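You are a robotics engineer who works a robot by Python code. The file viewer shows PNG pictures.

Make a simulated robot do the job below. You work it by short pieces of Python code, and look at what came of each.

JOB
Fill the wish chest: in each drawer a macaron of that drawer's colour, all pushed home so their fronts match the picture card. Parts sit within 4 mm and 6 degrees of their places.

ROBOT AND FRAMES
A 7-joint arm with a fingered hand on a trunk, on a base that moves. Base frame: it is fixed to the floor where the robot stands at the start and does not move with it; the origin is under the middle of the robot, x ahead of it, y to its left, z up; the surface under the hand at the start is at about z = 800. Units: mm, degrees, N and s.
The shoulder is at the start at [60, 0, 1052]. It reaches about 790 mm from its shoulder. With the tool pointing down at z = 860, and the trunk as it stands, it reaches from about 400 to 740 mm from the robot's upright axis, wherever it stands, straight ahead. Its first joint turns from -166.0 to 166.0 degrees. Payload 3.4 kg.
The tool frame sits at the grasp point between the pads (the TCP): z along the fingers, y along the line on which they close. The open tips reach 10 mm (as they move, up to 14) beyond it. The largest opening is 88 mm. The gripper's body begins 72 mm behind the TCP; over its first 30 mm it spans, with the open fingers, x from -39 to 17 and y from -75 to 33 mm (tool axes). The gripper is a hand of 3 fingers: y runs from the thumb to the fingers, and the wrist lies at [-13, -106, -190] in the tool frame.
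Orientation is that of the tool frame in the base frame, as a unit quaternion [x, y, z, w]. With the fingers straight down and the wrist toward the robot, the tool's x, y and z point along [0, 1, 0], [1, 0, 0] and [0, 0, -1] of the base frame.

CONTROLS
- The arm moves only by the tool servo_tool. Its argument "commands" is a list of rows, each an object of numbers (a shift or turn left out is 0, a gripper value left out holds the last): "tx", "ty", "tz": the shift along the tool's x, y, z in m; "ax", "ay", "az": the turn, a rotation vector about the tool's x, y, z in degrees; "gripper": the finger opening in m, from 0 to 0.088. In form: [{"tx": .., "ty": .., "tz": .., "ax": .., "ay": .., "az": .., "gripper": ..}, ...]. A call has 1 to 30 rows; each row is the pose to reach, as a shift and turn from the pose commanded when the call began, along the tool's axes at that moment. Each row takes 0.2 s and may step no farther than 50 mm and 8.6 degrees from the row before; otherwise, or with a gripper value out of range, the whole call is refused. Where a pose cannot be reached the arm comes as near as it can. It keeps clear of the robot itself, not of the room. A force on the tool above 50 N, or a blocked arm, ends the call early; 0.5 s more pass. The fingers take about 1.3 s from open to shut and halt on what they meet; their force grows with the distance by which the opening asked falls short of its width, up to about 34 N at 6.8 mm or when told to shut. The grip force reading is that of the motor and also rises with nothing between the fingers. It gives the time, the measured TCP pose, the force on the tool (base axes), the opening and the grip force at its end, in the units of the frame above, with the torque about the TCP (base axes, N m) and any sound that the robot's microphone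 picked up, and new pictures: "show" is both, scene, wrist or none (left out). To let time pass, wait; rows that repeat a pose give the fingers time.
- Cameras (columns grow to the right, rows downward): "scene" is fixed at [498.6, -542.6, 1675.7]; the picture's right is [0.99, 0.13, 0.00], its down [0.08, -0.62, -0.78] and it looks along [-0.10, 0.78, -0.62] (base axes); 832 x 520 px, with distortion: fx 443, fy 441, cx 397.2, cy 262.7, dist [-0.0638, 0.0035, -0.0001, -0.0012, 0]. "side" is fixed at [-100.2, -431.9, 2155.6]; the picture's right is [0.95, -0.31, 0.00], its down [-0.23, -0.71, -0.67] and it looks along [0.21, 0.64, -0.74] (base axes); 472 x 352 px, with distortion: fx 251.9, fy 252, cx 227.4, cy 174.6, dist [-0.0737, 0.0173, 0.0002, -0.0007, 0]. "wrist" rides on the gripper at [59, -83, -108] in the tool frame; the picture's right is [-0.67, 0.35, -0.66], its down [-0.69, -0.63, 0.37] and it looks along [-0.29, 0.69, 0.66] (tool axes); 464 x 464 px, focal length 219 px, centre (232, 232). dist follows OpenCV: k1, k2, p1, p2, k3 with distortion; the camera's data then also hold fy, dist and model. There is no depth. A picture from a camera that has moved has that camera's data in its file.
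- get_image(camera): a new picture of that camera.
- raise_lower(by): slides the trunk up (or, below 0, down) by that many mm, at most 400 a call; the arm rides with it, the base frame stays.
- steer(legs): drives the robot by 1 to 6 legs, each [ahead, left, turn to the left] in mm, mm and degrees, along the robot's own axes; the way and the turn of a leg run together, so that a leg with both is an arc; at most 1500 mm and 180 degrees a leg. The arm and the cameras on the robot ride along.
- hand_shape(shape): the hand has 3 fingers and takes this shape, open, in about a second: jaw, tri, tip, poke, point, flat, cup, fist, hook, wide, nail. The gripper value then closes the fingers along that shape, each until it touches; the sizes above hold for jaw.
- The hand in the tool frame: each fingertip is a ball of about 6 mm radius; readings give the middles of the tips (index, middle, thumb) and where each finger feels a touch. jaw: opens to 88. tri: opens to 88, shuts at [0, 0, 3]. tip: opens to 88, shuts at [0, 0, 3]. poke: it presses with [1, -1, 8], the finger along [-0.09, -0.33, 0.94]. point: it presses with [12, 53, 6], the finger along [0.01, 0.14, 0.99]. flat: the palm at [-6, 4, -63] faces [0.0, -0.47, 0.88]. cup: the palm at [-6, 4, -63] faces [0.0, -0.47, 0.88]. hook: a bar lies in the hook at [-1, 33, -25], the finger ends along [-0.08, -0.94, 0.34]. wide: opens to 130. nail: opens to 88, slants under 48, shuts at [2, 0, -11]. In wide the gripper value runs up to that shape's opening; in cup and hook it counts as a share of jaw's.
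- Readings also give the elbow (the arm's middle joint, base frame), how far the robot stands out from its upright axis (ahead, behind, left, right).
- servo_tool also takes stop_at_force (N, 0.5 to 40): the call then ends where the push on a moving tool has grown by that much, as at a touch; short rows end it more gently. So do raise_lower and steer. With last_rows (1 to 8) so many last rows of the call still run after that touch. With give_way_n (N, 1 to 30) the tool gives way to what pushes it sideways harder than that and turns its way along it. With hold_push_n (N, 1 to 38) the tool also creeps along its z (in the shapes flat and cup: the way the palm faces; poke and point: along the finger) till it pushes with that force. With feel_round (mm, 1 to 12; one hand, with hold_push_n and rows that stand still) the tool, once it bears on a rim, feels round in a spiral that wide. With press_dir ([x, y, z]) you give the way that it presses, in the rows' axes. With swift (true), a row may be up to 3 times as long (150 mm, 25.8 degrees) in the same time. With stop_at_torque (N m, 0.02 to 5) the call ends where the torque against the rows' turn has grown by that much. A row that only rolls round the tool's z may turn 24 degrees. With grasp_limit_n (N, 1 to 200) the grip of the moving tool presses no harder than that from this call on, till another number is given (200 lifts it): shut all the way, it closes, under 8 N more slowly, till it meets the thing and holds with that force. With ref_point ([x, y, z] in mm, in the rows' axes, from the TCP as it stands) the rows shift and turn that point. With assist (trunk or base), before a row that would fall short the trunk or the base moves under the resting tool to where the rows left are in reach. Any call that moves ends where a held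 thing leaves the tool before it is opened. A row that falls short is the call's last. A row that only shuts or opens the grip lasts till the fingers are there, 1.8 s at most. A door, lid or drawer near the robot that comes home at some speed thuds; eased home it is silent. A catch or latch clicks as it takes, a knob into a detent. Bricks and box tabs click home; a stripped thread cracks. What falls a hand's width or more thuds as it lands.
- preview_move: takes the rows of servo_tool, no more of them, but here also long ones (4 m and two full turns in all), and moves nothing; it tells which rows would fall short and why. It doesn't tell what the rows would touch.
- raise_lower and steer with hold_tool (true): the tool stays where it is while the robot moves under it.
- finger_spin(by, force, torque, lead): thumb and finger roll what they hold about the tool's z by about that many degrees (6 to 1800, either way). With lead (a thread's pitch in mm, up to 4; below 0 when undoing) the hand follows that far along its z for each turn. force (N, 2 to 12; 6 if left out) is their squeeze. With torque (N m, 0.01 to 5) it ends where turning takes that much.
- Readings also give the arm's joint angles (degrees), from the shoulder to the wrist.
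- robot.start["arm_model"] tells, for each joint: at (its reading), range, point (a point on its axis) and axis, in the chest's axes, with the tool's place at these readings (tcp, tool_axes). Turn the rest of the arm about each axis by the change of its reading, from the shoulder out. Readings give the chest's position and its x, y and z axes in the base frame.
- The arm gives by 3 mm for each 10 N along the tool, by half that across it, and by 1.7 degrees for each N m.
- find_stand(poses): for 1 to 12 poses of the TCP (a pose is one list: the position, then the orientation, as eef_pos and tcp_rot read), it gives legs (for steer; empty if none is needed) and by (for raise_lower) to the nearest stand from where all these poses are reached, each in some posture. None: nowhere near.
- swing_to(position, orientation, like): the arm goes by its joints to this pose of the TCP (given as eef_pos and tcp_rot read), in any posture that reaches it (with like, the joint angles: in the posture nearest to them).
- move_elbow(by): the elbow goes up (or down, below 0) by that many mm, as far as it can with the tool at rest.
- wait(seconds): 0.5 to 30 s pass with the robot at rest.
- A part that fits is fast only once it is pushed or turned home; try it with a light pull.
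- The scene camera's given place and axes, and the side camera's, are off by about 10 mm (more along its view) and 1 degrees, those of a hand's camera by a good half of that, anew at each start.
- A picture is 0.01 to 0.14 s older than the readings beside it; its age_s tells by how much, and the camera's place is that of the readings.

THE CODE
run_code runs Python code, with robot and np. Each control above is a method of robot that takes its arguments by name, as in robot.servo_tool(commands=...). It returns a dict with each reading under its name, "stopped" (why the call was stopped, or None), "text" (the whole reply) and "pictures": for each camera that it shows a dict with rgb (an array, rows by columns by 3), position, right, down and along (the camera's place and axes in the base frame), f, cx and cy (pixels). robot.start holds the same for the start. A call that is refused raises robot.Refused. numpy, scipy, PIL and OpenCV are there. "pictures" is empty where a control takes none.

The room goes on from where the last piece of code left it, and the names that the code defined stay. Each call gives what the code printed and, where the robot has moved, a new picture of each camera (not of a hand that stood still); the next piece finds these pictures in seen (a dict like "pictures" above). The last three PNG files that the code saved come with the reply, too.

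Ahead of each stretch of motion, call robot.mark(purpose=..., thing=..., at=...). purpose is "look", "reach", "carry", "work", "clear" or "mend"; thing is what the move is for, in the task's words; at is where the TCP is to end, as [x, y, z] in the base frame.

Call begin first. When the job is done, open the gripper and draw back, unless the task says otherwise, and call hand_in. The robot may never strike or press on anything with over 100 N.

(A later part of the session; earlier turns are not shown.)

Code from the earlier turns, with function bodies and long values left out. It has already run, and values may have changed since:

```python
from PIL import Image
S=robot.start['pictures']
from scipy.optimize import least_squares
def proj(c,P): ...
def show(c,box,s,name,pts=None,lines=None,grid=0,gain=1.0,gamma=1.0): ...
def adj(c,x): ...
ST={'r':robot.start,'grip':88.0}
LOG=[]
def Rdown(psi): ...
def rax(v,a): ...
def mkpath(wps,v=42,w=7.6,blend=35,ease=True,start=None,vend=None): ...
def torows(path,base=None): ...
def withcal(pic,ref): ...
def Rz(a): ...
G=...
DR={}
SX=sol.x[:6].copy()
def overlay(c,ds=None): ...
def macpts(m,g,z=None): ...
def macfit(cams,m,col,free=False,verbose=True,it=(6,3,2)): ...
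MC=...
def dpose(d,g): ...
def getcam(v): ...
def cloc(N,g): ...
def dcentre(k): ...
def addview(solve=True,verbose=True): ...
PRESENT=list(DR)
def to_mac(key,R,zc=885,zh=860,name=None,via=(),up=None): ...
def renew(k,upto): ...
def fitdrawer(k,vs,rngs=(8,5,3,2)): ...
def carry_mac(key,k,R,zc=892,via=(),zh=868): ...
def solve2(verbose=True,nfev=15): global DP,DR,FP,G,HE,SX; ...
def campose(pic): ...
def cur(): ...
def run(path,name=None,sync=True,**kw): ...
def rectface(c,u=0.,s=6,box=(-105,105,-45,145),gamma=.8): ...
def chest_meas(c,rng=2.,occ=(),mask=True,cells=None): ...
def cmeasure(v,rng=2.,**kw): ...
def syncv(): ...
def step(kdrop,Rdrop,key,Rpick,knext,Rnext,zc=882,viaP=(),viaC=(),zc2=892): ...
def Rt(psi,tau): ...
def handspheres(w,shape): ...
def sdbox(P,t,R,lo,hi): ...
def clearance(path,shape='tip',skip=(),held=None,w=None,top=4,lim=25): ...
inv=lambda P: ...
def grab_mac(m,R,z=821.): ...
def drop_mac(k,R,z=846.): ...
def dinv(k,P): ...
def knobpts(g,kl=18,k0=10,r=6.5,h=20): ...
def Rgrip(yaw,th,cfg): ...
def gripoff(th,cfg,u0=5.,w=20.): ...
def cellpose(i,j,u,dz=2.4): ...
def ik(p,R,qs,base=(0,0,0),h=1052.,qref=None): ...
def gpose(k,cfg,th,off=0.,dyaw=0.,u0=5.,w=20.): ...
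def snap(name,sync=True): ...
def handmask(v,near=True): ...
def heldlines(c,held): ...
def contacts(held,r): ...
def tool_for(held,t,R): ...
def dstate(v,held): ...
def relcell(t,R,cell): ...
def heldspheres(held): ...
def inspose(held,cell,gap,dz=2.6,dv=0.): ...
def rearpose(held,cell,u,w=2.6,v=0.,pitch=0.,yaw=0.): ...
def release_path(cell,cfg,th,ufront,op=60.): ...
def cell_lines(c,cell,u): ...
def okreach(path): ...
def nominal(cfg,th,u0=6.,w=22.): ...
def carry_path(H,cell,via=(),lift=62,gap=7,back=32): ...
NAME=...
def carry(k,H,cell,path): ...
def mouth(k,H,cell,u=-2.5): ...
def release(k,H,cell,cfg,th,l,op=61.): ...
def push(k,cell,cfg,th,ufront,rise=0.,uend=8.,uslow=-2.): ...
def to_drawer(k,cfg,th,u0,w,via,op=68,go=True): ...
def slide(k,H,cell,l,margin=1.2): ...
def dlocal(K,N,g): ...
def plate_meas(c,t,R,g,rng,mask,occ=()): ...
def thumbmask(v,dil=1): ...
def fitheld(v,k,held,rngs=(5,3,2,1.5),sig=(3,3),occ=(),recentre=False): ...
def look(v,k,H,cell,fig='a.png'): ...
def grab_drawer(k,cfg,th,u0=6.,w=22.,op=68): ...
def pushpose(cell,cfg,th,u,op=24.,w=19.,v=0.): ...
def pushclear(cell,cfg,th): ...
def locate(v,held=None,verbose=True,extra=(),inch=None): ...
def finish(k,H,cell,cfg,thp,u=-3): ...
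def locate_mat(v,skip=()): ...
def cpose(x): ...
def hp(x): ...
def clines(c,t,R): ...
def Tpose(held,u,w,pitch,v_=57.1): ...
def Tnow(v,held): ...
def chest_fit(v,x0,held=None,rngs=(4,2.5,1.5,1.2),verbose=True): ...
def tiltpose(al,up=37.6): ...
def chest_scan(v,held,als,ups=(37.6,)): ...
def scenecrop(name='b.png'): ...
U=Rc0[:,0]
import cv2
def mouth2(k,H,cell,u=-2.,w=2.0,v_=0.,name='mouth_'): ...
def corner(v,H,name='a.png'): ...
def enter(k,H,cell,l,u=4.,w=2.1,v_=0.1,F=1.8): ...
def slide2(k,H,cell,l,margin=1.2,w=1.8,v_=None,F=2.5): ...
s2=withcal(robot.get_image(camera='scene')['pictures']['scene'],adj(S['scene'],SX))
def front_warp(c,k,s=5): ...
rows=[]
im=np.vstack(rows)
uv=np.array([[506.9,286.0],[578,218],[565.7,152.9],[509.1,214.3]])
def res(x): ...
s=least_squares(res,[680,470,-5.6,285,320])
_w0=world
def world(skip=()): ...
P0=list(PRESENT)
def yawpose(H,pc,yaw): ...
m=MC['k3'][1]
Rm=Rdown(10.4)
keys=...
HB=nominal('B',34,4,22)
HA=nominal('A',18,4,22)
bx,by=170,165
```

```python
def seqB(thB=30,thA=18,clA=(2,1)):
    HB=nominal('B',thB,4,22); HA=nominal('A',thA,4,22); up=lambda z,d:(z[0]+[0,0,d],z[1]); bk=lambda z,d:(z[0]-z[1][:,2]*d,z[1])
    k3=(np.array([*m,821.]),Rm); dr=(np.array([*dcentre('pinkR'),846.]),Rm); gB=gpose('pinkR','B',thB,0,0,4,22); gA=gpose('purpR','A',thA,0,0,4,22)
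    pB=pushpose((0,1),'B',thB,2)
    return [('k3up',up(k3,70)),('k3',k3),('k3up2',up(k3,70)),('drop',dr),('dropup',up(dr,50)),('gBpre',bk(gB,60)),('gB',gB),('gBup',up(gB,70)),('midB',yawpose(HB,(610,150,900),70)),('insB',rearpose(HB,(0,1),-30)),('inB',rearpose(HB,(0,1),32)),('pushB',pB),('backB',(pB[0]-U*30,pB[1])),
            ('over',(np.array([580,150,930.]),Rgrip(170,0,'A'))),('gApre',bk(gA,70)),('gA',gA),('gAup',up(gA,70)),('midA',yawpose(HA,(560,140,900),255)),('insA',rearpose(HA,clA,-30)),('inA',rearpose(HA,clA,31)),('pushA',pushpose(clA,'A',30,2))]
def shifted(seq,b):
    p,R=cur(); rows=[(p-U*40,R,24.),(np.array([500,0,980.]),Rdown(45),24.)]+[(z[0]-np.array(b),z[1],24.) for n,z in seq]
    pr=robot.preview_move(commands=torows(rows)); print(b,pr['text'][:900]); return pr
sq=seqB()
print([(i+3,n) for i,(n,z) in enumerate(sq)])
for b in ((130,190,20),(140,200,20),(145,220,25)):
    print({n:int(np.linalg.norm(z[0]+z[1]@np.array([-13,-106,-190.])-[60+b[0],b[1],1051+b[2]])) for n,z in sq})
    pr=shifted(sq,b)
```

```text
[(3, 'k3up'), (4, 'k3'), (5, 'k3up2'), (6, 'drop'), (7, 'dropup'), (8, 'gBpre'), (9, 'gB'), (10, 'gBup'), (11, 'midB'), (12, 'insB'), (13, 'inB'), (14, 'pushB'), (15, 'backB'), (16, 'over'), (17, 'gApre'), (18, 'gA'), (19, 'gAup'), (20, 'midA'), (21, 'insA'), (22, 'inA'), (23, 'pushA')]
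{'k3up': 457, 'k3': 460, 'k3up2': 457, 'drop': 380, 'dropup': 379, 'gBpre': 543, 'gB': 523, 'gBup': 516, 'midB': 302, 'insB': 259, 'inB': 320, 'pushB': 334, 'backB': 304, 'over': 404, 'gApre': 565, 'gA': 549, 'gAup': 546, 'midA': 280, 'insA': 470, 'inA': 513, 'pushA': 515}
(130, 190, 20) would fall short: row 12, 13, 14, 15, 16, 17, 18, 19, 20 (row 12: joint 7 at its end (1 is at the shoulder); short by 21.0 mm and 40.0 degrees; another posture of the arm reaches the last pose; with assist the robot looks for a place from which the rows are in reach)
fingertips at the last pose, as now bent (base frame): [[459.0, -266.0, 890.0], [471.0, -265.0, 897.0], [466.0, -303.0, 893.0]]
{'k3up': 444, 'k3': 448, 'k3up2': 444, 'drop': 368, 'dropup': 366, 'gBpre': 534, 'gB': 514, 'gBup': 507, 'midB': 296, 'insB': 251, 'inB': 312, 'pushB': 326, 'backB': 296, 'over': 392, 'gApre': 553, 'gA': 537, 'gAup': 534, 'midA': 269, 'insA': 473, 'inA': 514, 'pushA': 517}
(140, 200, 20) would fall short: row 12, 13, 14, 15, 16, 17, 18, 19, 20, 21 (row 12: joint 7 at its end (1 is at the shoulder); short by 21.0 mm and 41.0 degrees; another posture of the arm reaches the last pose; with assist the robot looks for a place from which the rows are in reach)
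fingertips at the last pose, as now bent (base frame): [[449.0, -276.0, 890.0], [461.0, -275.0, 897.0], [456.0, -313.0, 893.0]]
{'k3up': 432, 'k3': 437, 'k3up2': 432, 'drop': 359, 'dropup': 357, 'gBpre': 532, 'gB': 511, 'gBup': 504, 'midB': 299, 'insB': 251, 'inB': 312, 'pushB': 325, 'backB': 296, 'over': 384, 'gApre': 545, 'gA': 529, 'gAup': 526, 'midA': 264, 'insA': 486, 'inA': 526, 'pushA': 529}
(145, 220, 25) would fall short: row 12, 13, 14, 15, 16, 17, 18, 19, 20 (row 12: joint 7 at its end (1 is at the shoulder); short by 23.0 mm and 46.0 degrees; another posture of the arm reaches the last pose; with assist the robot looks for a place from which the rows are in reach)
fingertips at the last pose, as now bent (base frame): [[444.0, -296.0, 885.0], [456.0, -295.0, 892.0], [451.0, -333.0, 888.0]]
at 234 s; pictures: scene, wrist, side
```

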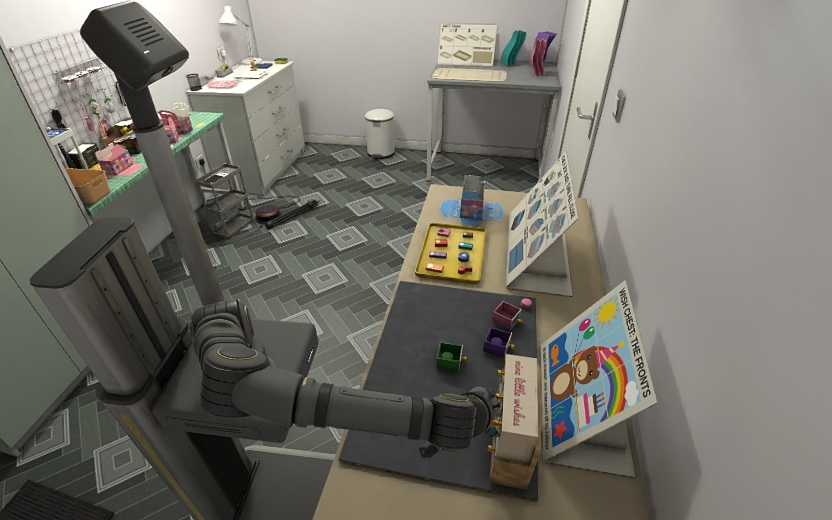

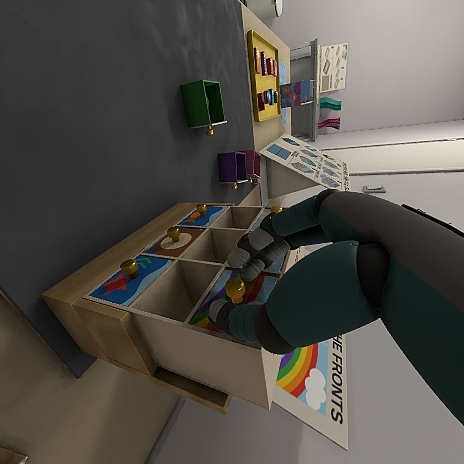

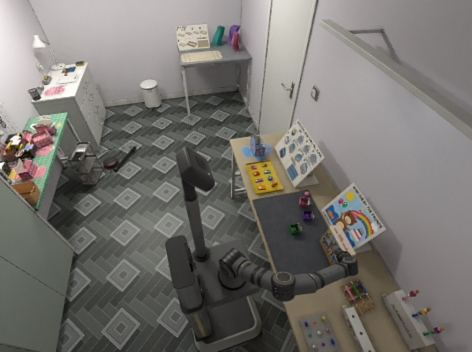

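```python
for i,e in enumerate(LOG):
    if e['name'][:2] in ('h_','d_','g_') or e['name'][:3] in ('pre','hom'):
        R=e['R']; wr=e['p']+R@np.array([-13,-106,-190.]); print(i,e['name'],'psi',int(np.degrees(np.arctan2(R[1,1],R[0,1]))),'d',int(np.linalg.norm(wr-[60,0,1051])),e['r']['joint angles'],e['r']['elbow'])
```

```text
1 h_p1 psi 10 d 445 [-34.5, 37.0, -3.6, 92.9, -35.7, 18.5, 53.2] [211.7, 101.5, 1238.6]
2 h_p1b psi 91 d 533 [1.5, 74.3, 62.9, 58.5, -31.3, 51.9, -55.8] [311.2, 23.1, 1108.6]
3 d_purpL psi 85 d 328 [56.9, 53.6, 75.4, 124.7, -28.8, 31.3, -56.0] [205.9, -161.3, 1202.5]
4 h_g1 psi 74 d 374 [54.2, 55.9, 69.8, 113.2, -29.5, 32.1, -53.1] [215.6, -158.6, 1186.3]
5 d_greenN psi 63 d 322 [84.6, 52.7, 76.4, 126.2, -26.4, 33.4, -60.6] [110.8, -207.1, 1204.4]
6 h_k2 psi 30 d 420 [67.3, 52.4, 58.1, 100.3, -25.4, 25.7, -40.0] [171.3, -186.8, 1197.0]
7 d_star psi 32 d 348 [-22.1, 21.8, 8.0, 120.0, -18.2, 1.2, 13.9] [177.1, 53.3, 1278.0]
8 h_k1 psi 15 d 379 [7.9, 29.2, 16.7, 111.3, -17.5, 4.0, 5.8] [215.9, -12.5, 1263.7]
9 d_pinkL psi 26 d 426 [-47.4, 35.2, -7.2, 98.0, -28.5, 12.9, 42.7] [182.9, 127.2, 1244.3]
10 h_p3 psi 15 d 517 [-2.2, 55.1, 15.2, 66.1, -18.5, 23.7, 6.1] [289.5, 22.5, 1172.6]
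11 d_purpR psi 23 d 506 [-8.9, 51.6, 17.4, 71.0, -22.9, 22.8, 9.8] [280.0, 43.7, 1187.4]
12 h_g3 psi -3 d 543 [-20.3, 63.2, -9.6, 51.6, -31.8, 40.1, 35.1] [292.4, 77.1, 1137.7]
13 d_fish psi 70 d 533 [-16.0, 62.2, 34.5, 58.5, -28.6, 27.9, -31.6] [288.9, 85.5, 1150.1]
14 h_g2 psi 15 d 432 [-30.2, 40.3, -20.5, 96.5, -33.4, 9.2, 28.2] [231.1, 87.0, 1229.2]
15 d_greenM psi 36 d 367 [-30.2, 25.1, -9.6, 115.2, -33.8, 0.5, 15.2] [185.4, 66.5, 1275.8]
16 h_p2 psi 45 d 331 [47.6, 31.6, 52.6, 124.3, -29.0, 3.6, -27.1] [184.3, -94.5, 1265.2]
17 d_purpN psi 53 d 418 [54.9, 53.6, 61.3, 101.1, -33.5, 24.9, -46.3] [208.4, -162.8, 1191.5]
18 g_purpN psi -3 d 395 [74.4, 59.8, 62.3, 107.3, -4.4, 15.9, -18.4] [153.2, -213.9, 1169.2]
21 pre_purpN psi -101 d 405 [22.9, 47.3, 45.2, 104.5, 86.5, -75.9, 4.1] [265.9, -57.4, 1212.2]
22 pre2_purpN psi -102 d 416 [23.2, 49.2, 46.5, 101.0, 88.3, -77.7, 0.1] [267.0, -60.2, 1206.0]
25 home_purpN psi -101 d 432 [17.8, 53.7, 39.7, 96.9, 75.3, -75.0, 13.7] [280.8, -46.6, 1184.3]
26 g_fish psi -62 d 498 [-22.8, 68.3, 46.7, 74.1, 71.7, -77.6, -2.4] [281.6, 118.2, 1123.8]
28 pre_fish psi -93 d 391 [17.4, 47.1, 44.3, 108.3, 78.1, -74.5, 12.7] [265.9, -40.2, 1211.0]
32 home_fish psi -101 d 458 [10.8, 57.0, 42.2, 88.1, 82.2, -80.5, 6.7] [292.3, -22.5, 1171.3]
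33 g_pinkL psi -21 d 337 [7.6, 47.8, 52.8, 122.5, 43.7, -49.5, -0.9] [271.5, 1.2, 1209.1]
35 pre_pinkL psi -94 d 385 [30.9, 29.6, 50.9, 110.4, 92.3, -67.4, -6.4] [200.5, -52.8, 1264.1]
39 home_pinkL psi -102 d 447 [22.3, 42.2, 46.9, 91.9, 92.0, -77.1, -8.9] [247.6, -49.1, 1229.8]
40 g_star psi 80 d 287 [20.4, 30.4, 55.4, 134.5, 19.7, -20.4, -92.5] [208.0, -23.8, 1269.6]
42 pre_star psi 81 d 413 [74.3, 60.1, 66.0, 102.3, -12.6, 29.0, -116.0] [152.8, -214.5, 1169.3]
46 home_star psi 92 d 468 [68.8, 74.1, 68.9, 84.8, -16.0, 40.5, -131.4] [180.7, -221.9, 1111.3]
47 g_greenN psi 110 d 299 [99.2, 62.2, 75.7, 132.0, -19.1, 41.5, -134.2] [55.5, -235.0, 1164.8]
49 pre_greenN psi 82 d 406 [65.0, 44.4, 72.3, 104.4, -6.3, 27.9, -100.4] [169.9, -156.9, 1229.0]
56 pre_greenN psi 83 d 439 [57.6, 45.5, 67.4, 94.2, -6.0, 40.6, -94.9] [191.8, -149.1, 1220.8]
61 home_greenN psi 94 d 478 [52.8, 56.5, 67.8, 81.5, -10.1, 46.1, -109.5] [218.4, -158.9, 1183.7]
62 g_purpL psi 133 d 298 [71.1, 61.1, 75.4, 132.0, -18.2, 37.7, -131.2] [164.6, -211.4, 1169.1]
64 pre_purpL psi 83 d 431 [77.8, 53.2, 74.5, 97.1, -8.5, 41.5, -112.4] [138.0, -200.7, 1203.1]
69 home_purpL psi 94 d 500 [62.3, 62.3, 69.7, 73.5, -12.1, 58.1, -119.1] [195.9, -195.6, 1164.8]
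at 234 s; pictures: none, as the robot has not moved
```

```python
up=lambda z,d:(z[0]+[0,0,d],z[1]); bk=lambda z,d:(z[0]-z[1][:,2]*d,z[1])
def short(pr):
    t=pr['text'].split('\n')[0]; return t[:170]
def shifted(seq,b):
    p,R=cur(); rows=[(p-U*40,R,24.),(np.array([500,0,980.]),Rdown(45),24.)]+[(z[0]-np.array(b),z[1],24.) for n,z in seq]
    try: return short(robot.preview_move(commands=torows(rows)))
    except robot.Refused as e: return 'refused '+str(e)[:100]
k3=(np.array([*m,821.]),Rm); dr=(np.array([*dcentre('pinkR'),846.]),Rm)
head=[('k3up',up(k3,70)),('drop',dr)]
def carryA(kk,th,cl,mid,zl=70):
    Hh=nominal('A',th,4,22); g=gpose(kk,'A',th,0,0,4,22)
    return [('pre',bk(g,40)),('g',g),('up',up(g,zl))]+[('mid',yawpose(Hh,z[:3],z[3])) for z in mid]+[('ins',rearpose(Hh,cl,-30)),('in',rearpose(Hh,cl,31)),('push',pushpose(cl,'A',28,2))]
def carryB(kk,th,cl,mid,zl=70):
    Hh=nominal('B',th,4,22); g=gpose(kk,'B',th,0,0,4,22)
    return [('pre',bk(g,40)),('g',g),('up',up(g,zl))]+[('mid',yawpose(Hh,z[:3],z[3])) for z in mid]+[('ins',rearpose(Hh,cl,-30)),('in',rearpose(Hh,cl,31)),('push',pushpose(cl,'B',th,2))]
for b in ((190,230,45),(200,200,45),(180,250,40)):
    for mid in ([(640,220,900,255)],[(660,260,950,220),(600,130,950,290)],[(560,140,900,255)]):
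        print('A',b,mid,shifted(head+[('o',(np.array([670,310,930.]),Rdown(-60)))]+carryA('pinkR',16,(0,1),mid),b))
for b in ((130,190,20),(140,150,20)):
    for mid in ([(560,170,900,70)],[(560,220,890,100),(530,120,890,40)],[(650,200,950,70)],[(600,250,890,90),(560,150,890,20)],[(560,100,890,110),(520,60,890,50)]):
        print('B',b,mid,shifted(head+carryB('pinkR',30,(0,1),mid),b))
```

```text
A (190, 230, 45) [(640, 220, 900, 255)] every row is in reach
A (190, 230, 45) [(660, 260, 950, 220), (600, 130, 950, 290)] every row is in reach
A (190, 230, 45) [(560, 140, 900, 255)] would fall short: row 9, 10 (row 9: joint 4 at its end (1 is at the shoulder); short by 48.0 mm and 57.0 degrees; another posture of the arm reaches the last pose; with a
A (200, 200, 45) [(640, 220, 900, 255)] every row is in reach
A (200, 200, 45) [(660, 260, 950, 220), (600, 130, 950, 290)] every row is in reach
A (200, 200, 45) [(560, 140, 900, 255)] would fall short: row 9, 10 (row 9: joint 4 at its end (1 is at the shoulder); short by 60.0 mm and 71.0 degrees; another posture of the arm reaches the last pose; with a
A (180, 250, 40) [(640, 220, 900, 255)] every row is in reach
A (180, 250, 40) [(660, 260, 950, 220), (600, 130, 950, 290)] every row is in reach
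A (180, 250, 40) [(560, 140, 900, 255)] would fall short: row 9, 10 (row 9: joint 4 at its end (1 is at the shoulder); short by 34.0 mm and 40.0 degrees; another posture of the arm reaches the last pose; with a
B (130, 190, 20) [(560, 170, 900, 70)] every row is in reach
B (130, 190, 20) [(560, 220, 890, 100), (530, 120, 890, 40)] would fall short: row 9, 10 (row 9: joint 4 at its end (1 is at the shoulder); short by 53.0 mm and 32.0 degrees; another posture of the arm reaches the last pose; with a
B (130, 190, 20) [(650, 200, 950, 70)] every row is in reach
B (130, 190, 20) [(600, 250, 890, 90), (560, 150, 890, 20)] would fall short: row 10 (row 10: joint 4 at its end (1 is at the shoulder); short by 128.0 mm and 327.0 degrees; another posture of the arm reaches the last pose; with a
B (130, 190, 20) [(560, 100, 890, 110), (520, 60, 890, 50)] every row is in reach
B (140, 150, 20) [(560, 170, 900, 70)] would fall short: row 9, 10, 11 (row 9: joint 7 at its end (1 is at the shoulder); short by 13.0 mm and 26.0 degrees; another posture of the arm reaches the last pose; wi
B (140, 150, 20) [(560, 220, 890, 100), (530, 120, 890, 40)] would fall short: row 9, 10 (row 9: joint 4 at its end (1 is at the shoulder); short by 72.0 mm and 45.0 degrees; another posture of the arm reaches the last pose; with a
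B (140, 150, 20) [(650, 200, 950, 70)] would fall short: row 9, 10, 11 (row 9: joint 7 at its end (1 is at the shoulder); short by 19.0 mm and 27.0 degrees; another posture of the arm reaches the last pose; wi
B (140, 150, 20) [(600, 250, 890, 90), (560, 150, 890, 20)] would fall short: row 10 (row 10: joint 4 at its end (1 is at the shoulder); short by 129.0 mm and 330.0 degrees; another posture of the arm reaches the last pose; with a
B (140, 150, 20) [(560, 100, 890, 110), (520, 60, 890, 50)] would fall short: row 9, 10 (row 9: joint 4 at its end (1 is at the shoulder); short by 16.0 mm and 19.0 degrees; another posture of the arm reaches the last pose; with a
at 234 s; pictures: scene, wrist, side
```

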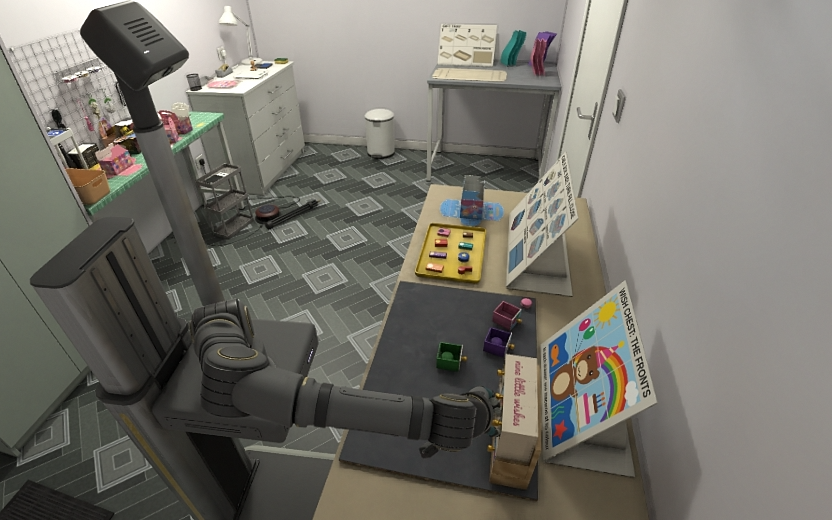

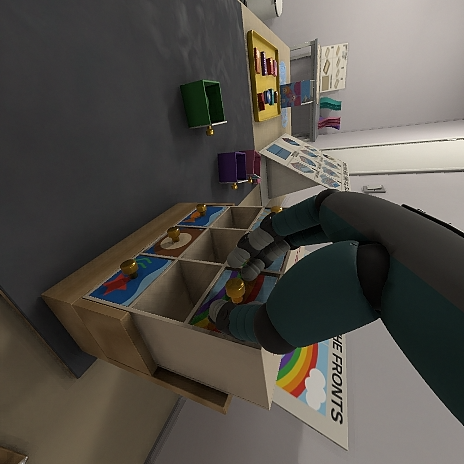

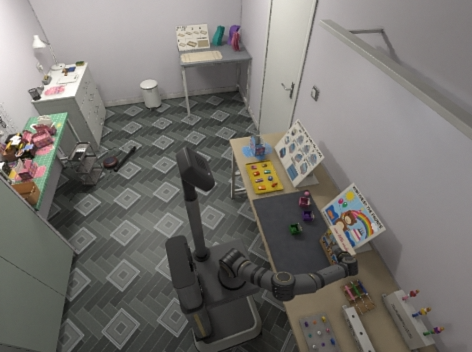

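```python
def shifted2(seq,b):
    p,R=cur(); rows=[(p-U*40,R,24.)]+[(z[0]-np.array(b),z[1],24.) for n,z in seq]
    try: return short(robot.preview_move(commands=torows(rows)))
    except robot.Refused as e: return 'refused '+str(e)[:100]
for b in ((195,225,45),(185,235,45),(205,215,45)):
    print(b,'pinkR',shifted(head+[('o',(np.array([670,310,930.]),Rdown(-60)))]+carryA('pinkR',17,(0,1),[(660,260,930,220),(600,130,940,290)]),b))
    for kk,th,mids in (('purpR',18,[(650,200,930,220),(600,120,940,290)]),('greenM',26,[(610,190,930,225),(600,120,950,290)])):
        for cl in ((1,1),(2,1)):
            pB=pushpose((0,1),'A',28,2)
            st=[('p',pB),('b',(pB[0]-U*30,pB[1])),('o',(np.array([600,120,960.]),Rgrip(290,10,'A'))),('o2',(np.array([630,190,940.]),Rgrip(220,15,'A')))]
            print('  ',kk,cl,shifted2(st+carryA(kk,th,cl,mids),b))
```

```text
(195, 225, 45) pinkR every row is in reach
   purpR (1, 1) every row is in reach
   purpR (2, 1) every row is in reach
   greenM (1, 1) would fall short: row 6, 9, 10 (row 6: joint 4 at its end (1 is at the shoulder); short by 96.0 mm and 260.0 degrees; another posture of the arm reaches the last pose; wi
   greenM (2, 1) would fall short: row 6, 9, 10 (row 6: joint 4 at its end (1 is at the shoulder); short by 96.0 mm and 260.0 degrees; another posture of the arm reaches the last pose; wi
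(185, 235, 45) pinkR every row is in reach
   purpR (1, 1) every row is in reach
   purpR (2, 1) every row is in reach
   greenM (1, 1) would fall short: row 9, 10 (row 9: joint 4 at its end (1 is at the shoulder); short by 30.0 mm and 103.0 degrees; another posture of the arm reaches the last pose; with 
   greenM (2, 1) would fall short: row 9, 10 (row 9: joint 4 at its end (1 is at the shoulder); short by 30.0 mm and 103.0 degrees; another posture of the arm reaches the last pose; with 
(205, 215, 45) pinkR every row is in reach
   purpR (1, 1) every row is in reach
   purpR (2, 1) every row is in reach
   greenM (1, 1) would fall short: row 6, 9, 10, 11 (row 6: joint 4 at its end (1 is at the shoulder); short by 99.0 mm and 266.0 degrees; another posture of the arm reaches the last pose
   greenM (2, 1) would fall short: row 6, 9, 10 (row 6: joint 4 at its end (1 is at the shoulder); short by 99.0 mm and 266.0 degrees; another posture of the arm reaches the last pose; wi
at 234 s; pictures: scene, wrist, side
```

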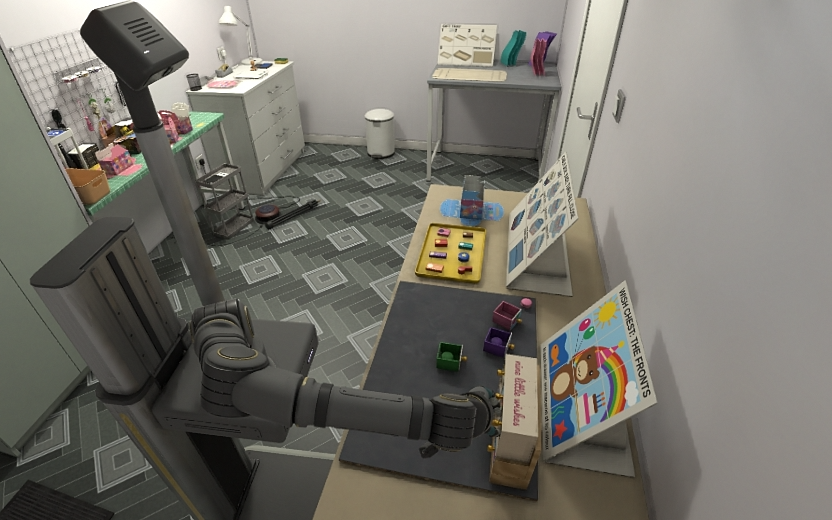

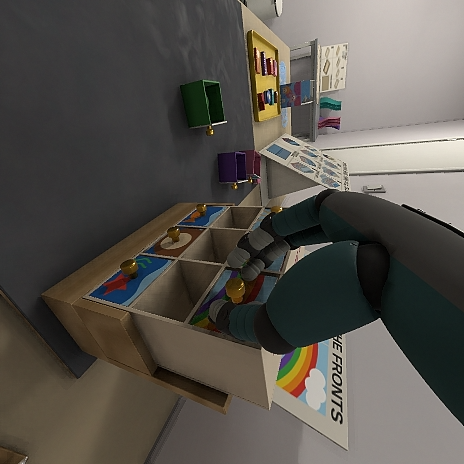

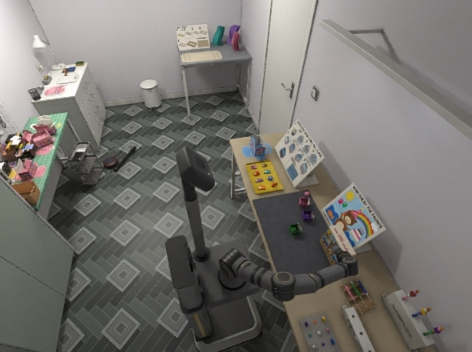

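```python
sd=robot.get_image(camera='side')['pictures']['side']
def box_lines(c,lo,hi,sh=(0,0,0)):
    C=np.array([[a,b,c_] for a in (lo[0],hi[0]) for b in (lo[1],hi[1]) for c_ in (lo[2],hi[2])],float)+sh
    return [proj(c,C[[i,j]]) for i in range(8) for j in range(i) if (np.abs(C[i]-C[j])>1e-6).sum()==1]
L=box_lines(sd,(-245,-237,0),(245,237,1),(195,225,0))
a=show(sd,(150,130,370,352),5,'a.png',gamma=.55,lines=L)
s2=withcal(robot.get_image(camera='scene')['pictures']['scene'],adj(S['scene'],SX))
show(s2,(60,250,420,520),3.5,'b.png',gamma=.6,lines=box_lines(s2,(-60,-95,815),(172,187,880)))
show(getcam(63),(170,0,400,110),5,'c.png',gamma=.6,lines=box_lines(getcam(63),(171,-20,815),(172,187,880)))
```

```text
at 234 s; pictures: a.png, b.png, c.png
```

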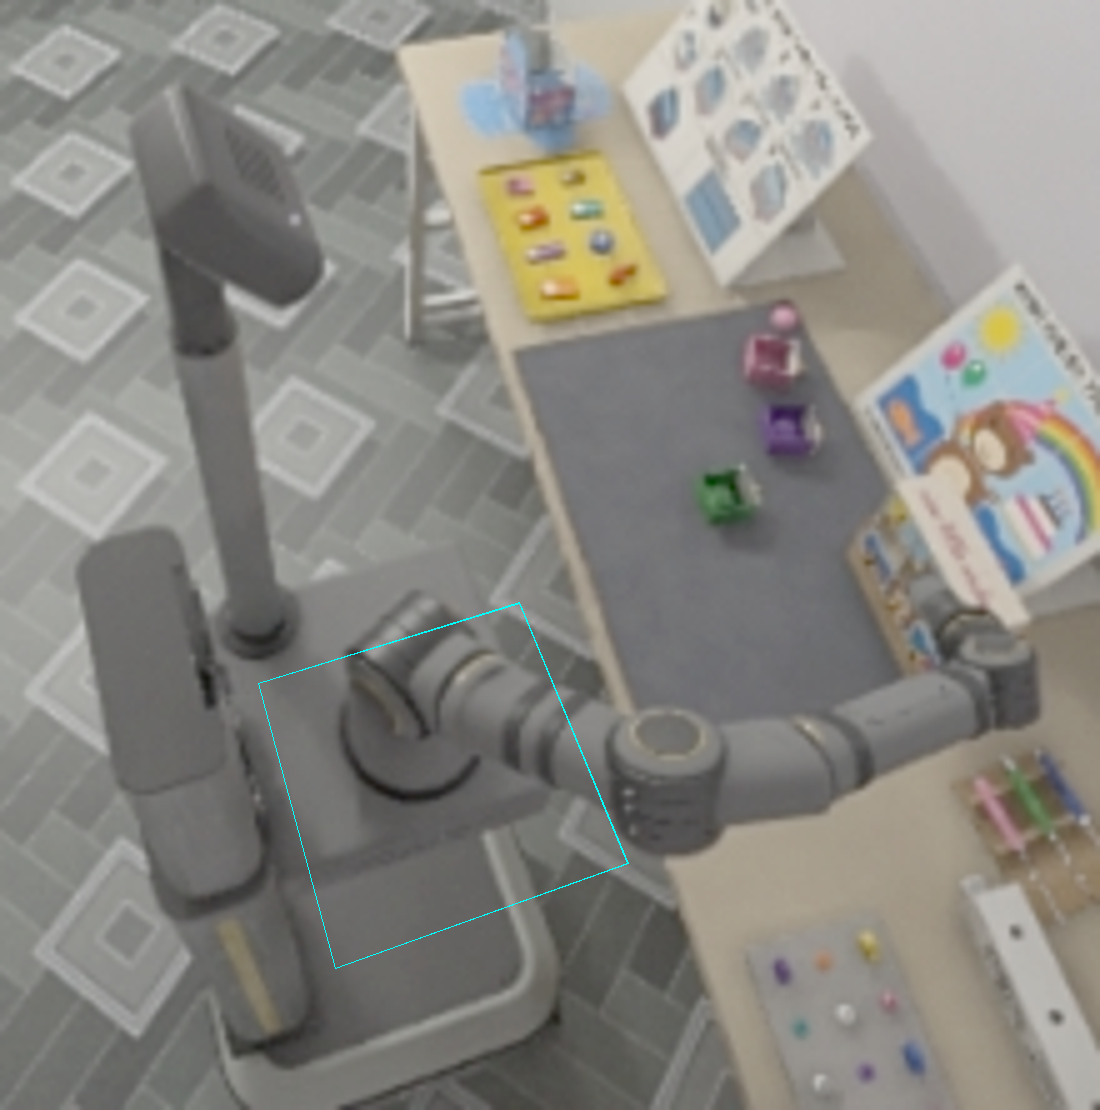

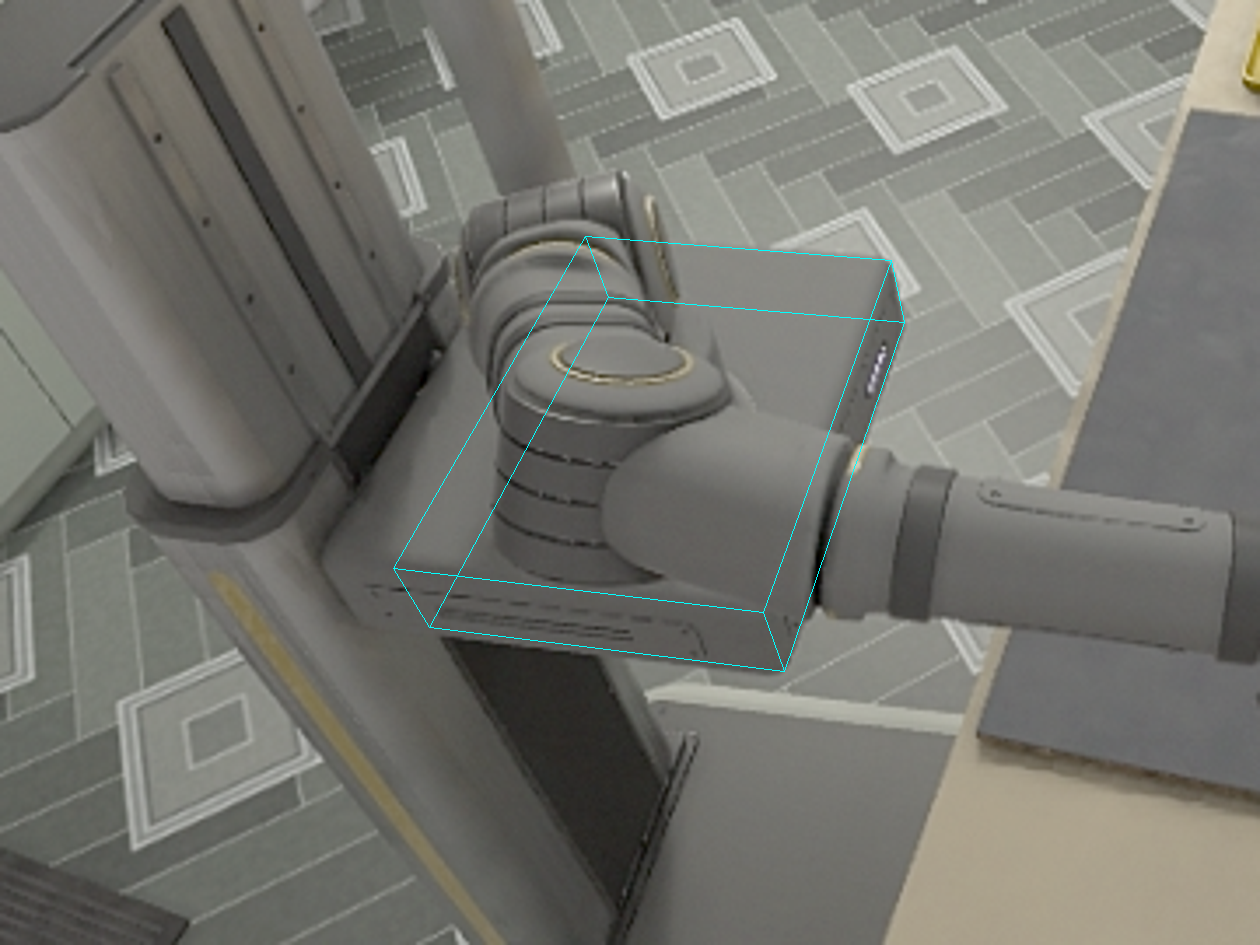

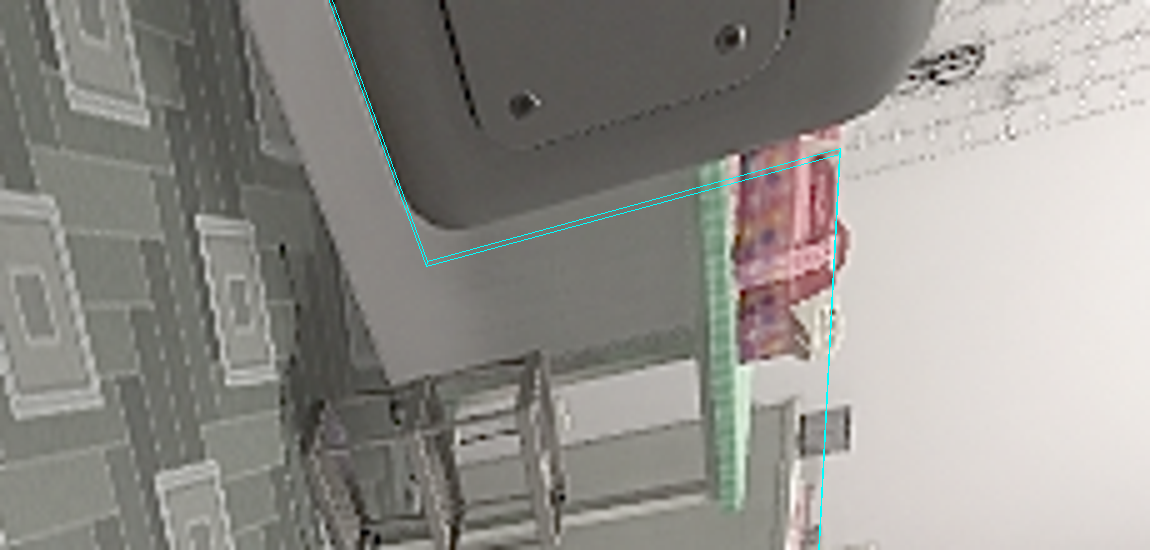

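```python
p,R=cur()
path=mkpath([dict(p=p-U*34+[0,0,2],g=24,v=20,b=14),dict(p=[508,150,912],R=Rm,g=60)])
cl=clearance(path[1:],'jaw'); print(len(path),cl)
if okreach(path):
    robot.mark(purpose='reach',thing='pink macaron',at=[float(m[0]),float(m[1]),821.])
    r=run(path)
    r=robot.hand_shape(shape='tip'); ST['r']=r; ST['grip']=88.
    r=robot.raise_lower(by=45); ST['r']=r; print(r['text'])
```

```text
16 [('purpL.knob', 18.2, 'thumb', 0), ('pinkL.knob', 24.6, 'middle', 2)]
t 238.5 pos [508.4, 152.4, 911.3] F [0.1, 0.2, 0.2] w 57.8 ff 0.1 q [-38.2, 19.7, -21.5, 114.4, 6.0, 10.3, 4.7]   {}
t: 240.7
eef_pos: [509.3, 151.4, 956.1]
tcp_rot: [0.642, 0.767, 0.003, 0.001]
ft_force: [-0.2, -0.2, 0.3]
wrist_torque: [-0.04, 0.01, -0.04]
gripper_width: 81.6
finger_force: 0.0
shape: tip
fingertips: [[1.1, 48.7, 2.1], [-8.6, -3.2, -39.6], [0.0, -51.0, 0.9]]
joint angles: [-37.5, 19.6, -20.6, 114.4, 4.3, 10.3, 6.2]
elbow: [162.8, 63.2, 1331.8]
trunk travel left (down, up): [-569.0, 21.0]
robot x, y, heading: [-1.4, 1.2, -0.2]
stands out: [565.0, 245.0, 237.0, 237.0]
chest position: [-0.4, 0.3, 1094.7]
chest axes: [[1.0, 0.0, 0.0003], [0.0, 1.0, -0.0008], [-0.0003, 0.0008, 1.0]]
at 241 s; pictures: scene, wrist, side
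```

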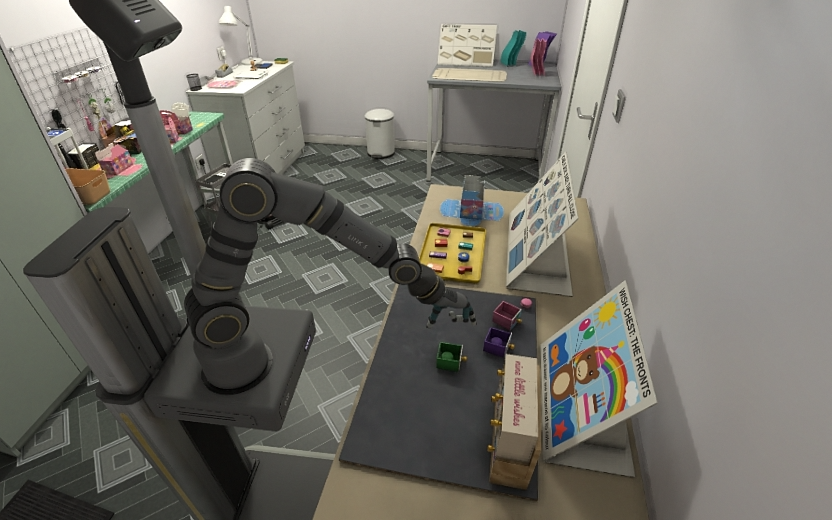

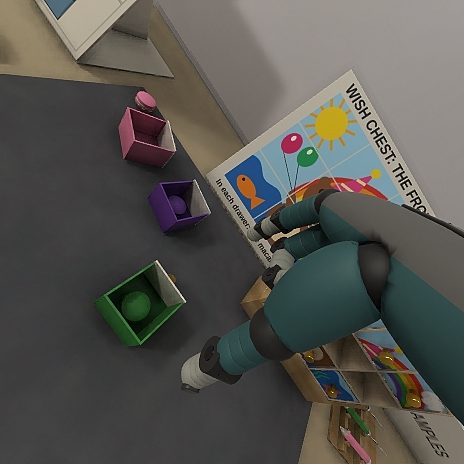

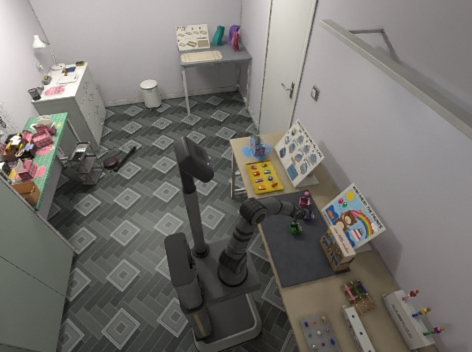

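```python
ST['pose']=(ST['pose'][0]+[0,0,45],ST['pose'][1]); v=snap('before_drive'); locate_mat(v)
r=robot.steer(legs=[[195,225,0]]); ST['r']=r; print(r['text'])
ST['pose']=(ST['pose'][0]+[195,225,0],ST['pose'][1]); v=snap('after_drive'); c=getcam(v)
show(c,(0,0,464,464),2.4,'a.png',gamma=.6,lines=overlay(c,PRESENT),pts=proj(c,macpts(MC['k3'][1],G))[::4])
```

```text
settled-aim [ 0.3  0.5 -0.9]
  mat locate 74 [0.42, 0.01, -0.5, 0.02, 0.01, 0.0]
t: 245.6
eef_pos: [704.8, 378.1, 957.0]
tcp_rot: [0.64, 0.768, 0.003, 0.001]
ft_force: [-0.4, 0.8, 0.2]
wrist_torque: [0.01, 0.01, 0.05]
gripper_width: 81.6
finger_force: 0.0
shape: tip
fingertips: [[1.1, 48.7, 2.1], [-8.6, -3.2, -39.6], [0.0, -51.0, 0.9]]
joint angles: [-37.3, 19.5, -20.5, 114.3, 4.3, 10.4, 6.1]
elbow: [356.3, 286.6, 1326.6]
trunk travel left (down, up): [-569.0, 21.0]
robot x, y, heading: [195.5, 221.8, 0.3]
stands out: [566.0, 279.0, 278.0, 278.0]
chest position: [195.2, 225.5, 1095.1]
chest axes: [[1.0, 0.0049, 0.0001], [-0.0049, 1.0, -0.0009], [-0.0001, 0.0009, 1.0]]
  settled-aim [1.5 1.1 0.1]
at 246 s; pictures: scene, wrist, side, a.png
```

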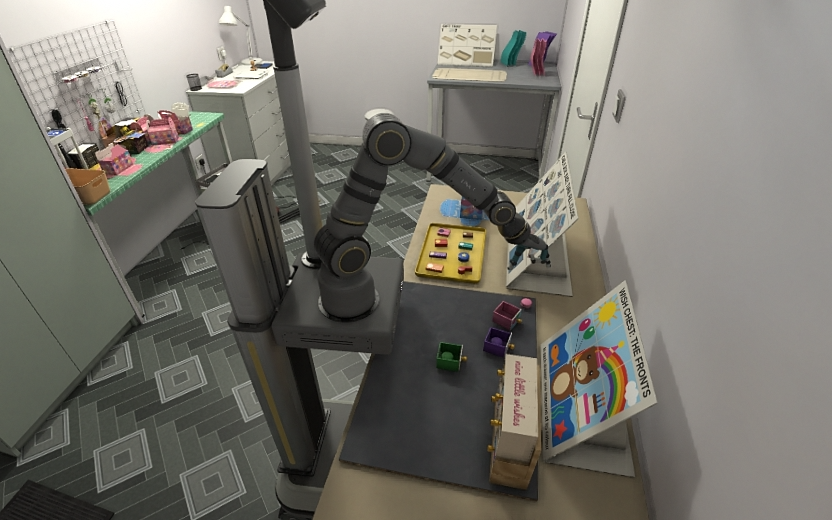

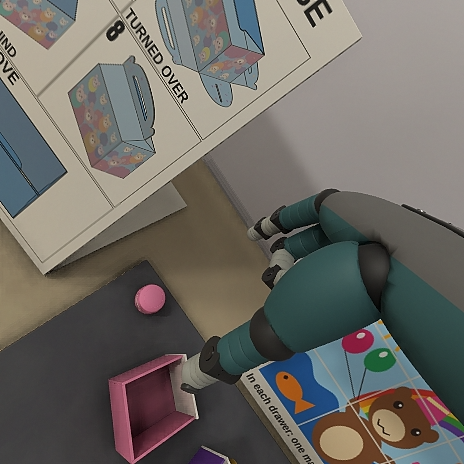

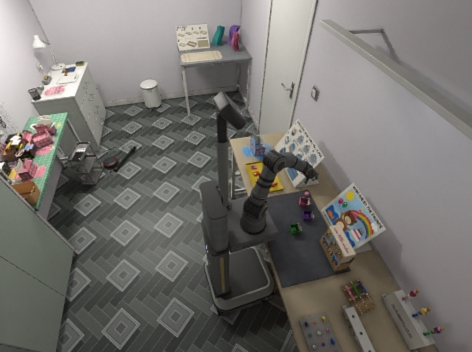

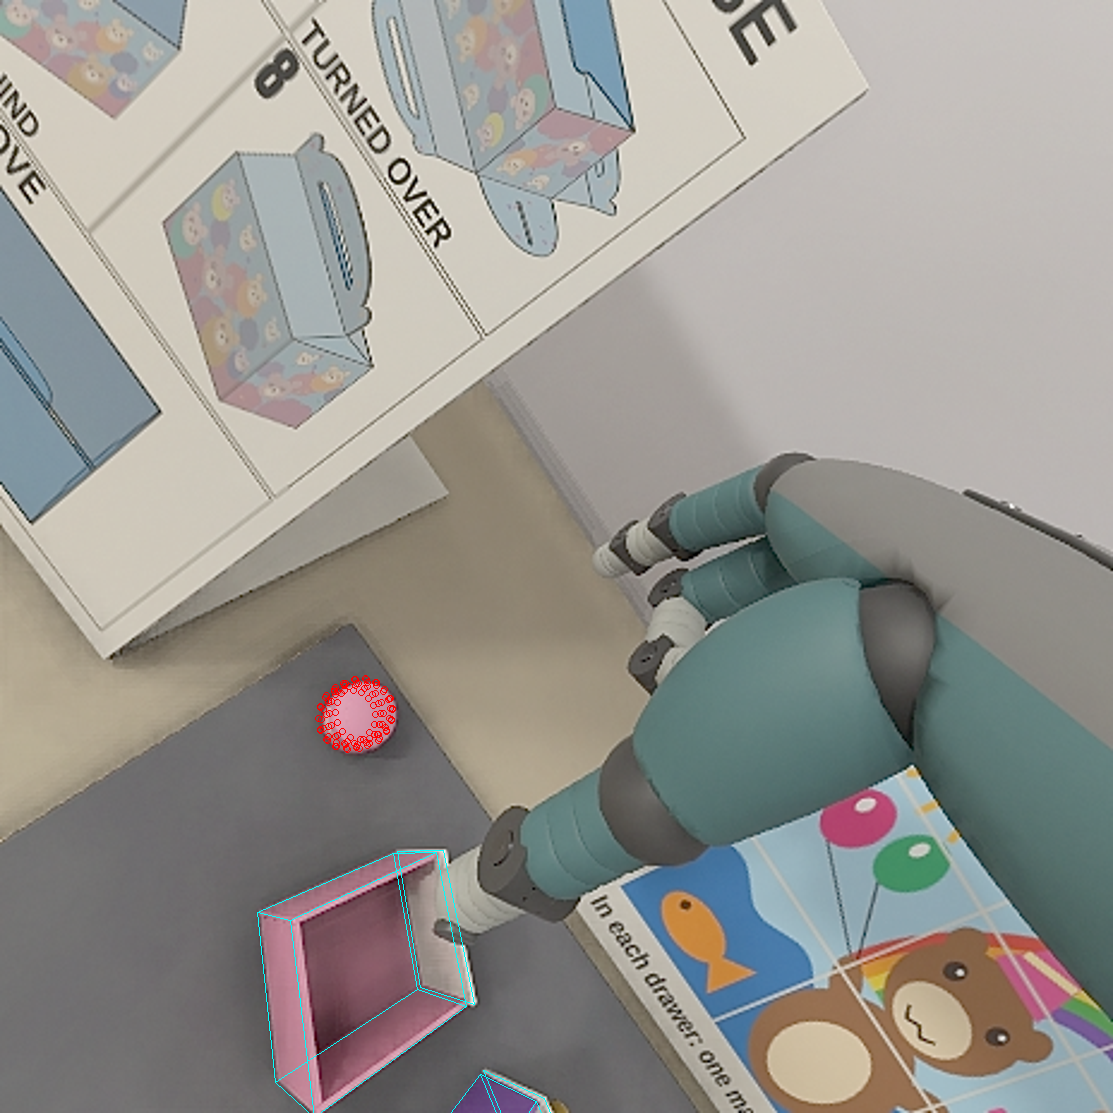

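```python
locate_mat(v); syncv(); c=getcam(v); q=macfit([c],MC['k3'][1],'pink'); m=q; MC['k3']=('pink',q)
path=mkpath([dict(p=[m[0],m[1],895],R=Rm,g=46,b=20),dict(p=[m[0],m[1],858],g=42)])
print(clearance(path+[(np.array([m[0],m[1],821.]),Rm,42)],'tip',lim=60))
if okreach(path):
    robot.mark(purpose='reach',thing='pink macaron',at=[float(m[0]),float(m[1]),821.])
    r=run(path,name='h_k3'); v=len(LOG)-1; locate_mat(v); syncv(); c=getcam(v); q=macfit([c],m,'pink')
    show(c,(80,180,330,464),4,'a.png',gamma=.6,lines=overlay(c,PRESENT),pts=proj(c,macpts(q,G))[::9])
```

```text
mat locate 31 [-0.68, 0.18, -0.27, -0.01, 0.02, 0.0]
  mac pink [717.6 385.3] n [17] med 0.17
[('mat', 3.3, 'index', 5), ('pinkR', 25.4, 'thumb', 5), ('card2', 49.3, 'index', 3), ('pinkR.knob', 58.5, 'thumb', 5)]
t 249.8 pos [717.4, 385.0, 860.2] F [0.3, 0.8, 0.6] w 46.0 ff 3.6 q [-29.9, 36.2, -12.0, 110.2, 7.1, -2.1, 5.2]   {}
  settled-aim [-1.2 -0.4  1.2] [0.03, 0.07, 0.03]
  mat locate 19 [0.47, -0.02, -0.24, 0.0, -0.01, -0.0]
  mac pink [717.7 384.6] n [17] med 0.13
at 250 s; pictures: scene, wrist, side, a.png
```

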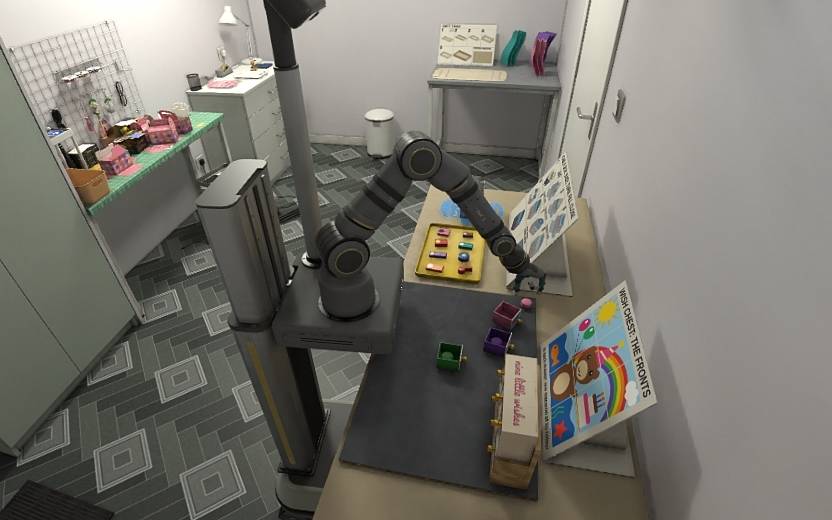

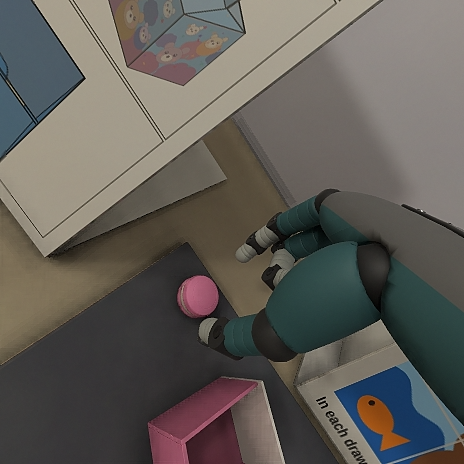

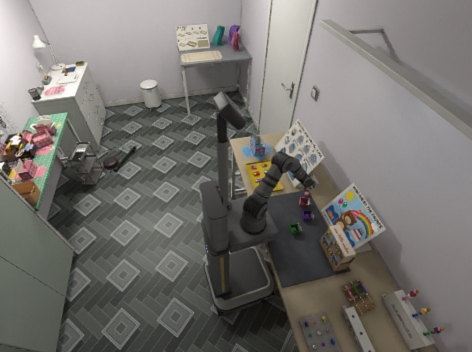

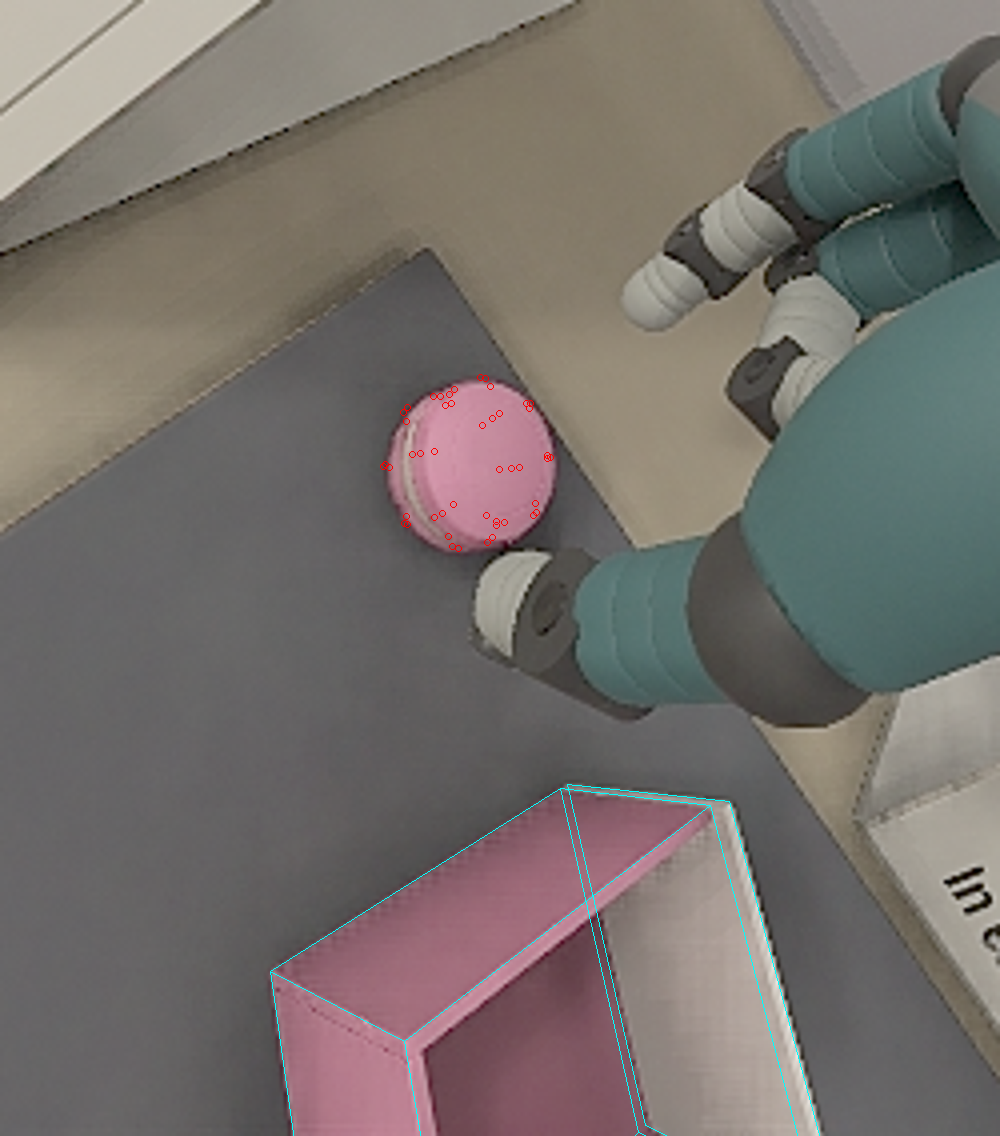

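```python
m=q; MC['k3']=('pink',q); r=grab_mac(m,Rm); v=snap('got_k3'); print(r['fingertips'],r['touch'])
```

```text
t 252.7 pos [718.7, 385.2, 821.7] F [-0.1, 0.6, -0.1] w 26.0 ff 4.9 q [-27.9, 42.8, -9.9, 108.1, 7.0, -6.7, 5.5]   {'touch': [[0.7, 13.7, 3.0], None, [-1.2, -14.7, 2.5]]}
  settled-aim [ 1.2 -1.   0.7]
[[0.0, 18.4, 2.5], [-6.7, -3.1, -45.8], [0.9, -20.6, 2.2]] [[0.7, 13.7, 3.0], None, [-1.2, -14.7, 2.5]]
at 253 s; pictures: scene, wrist, side
```

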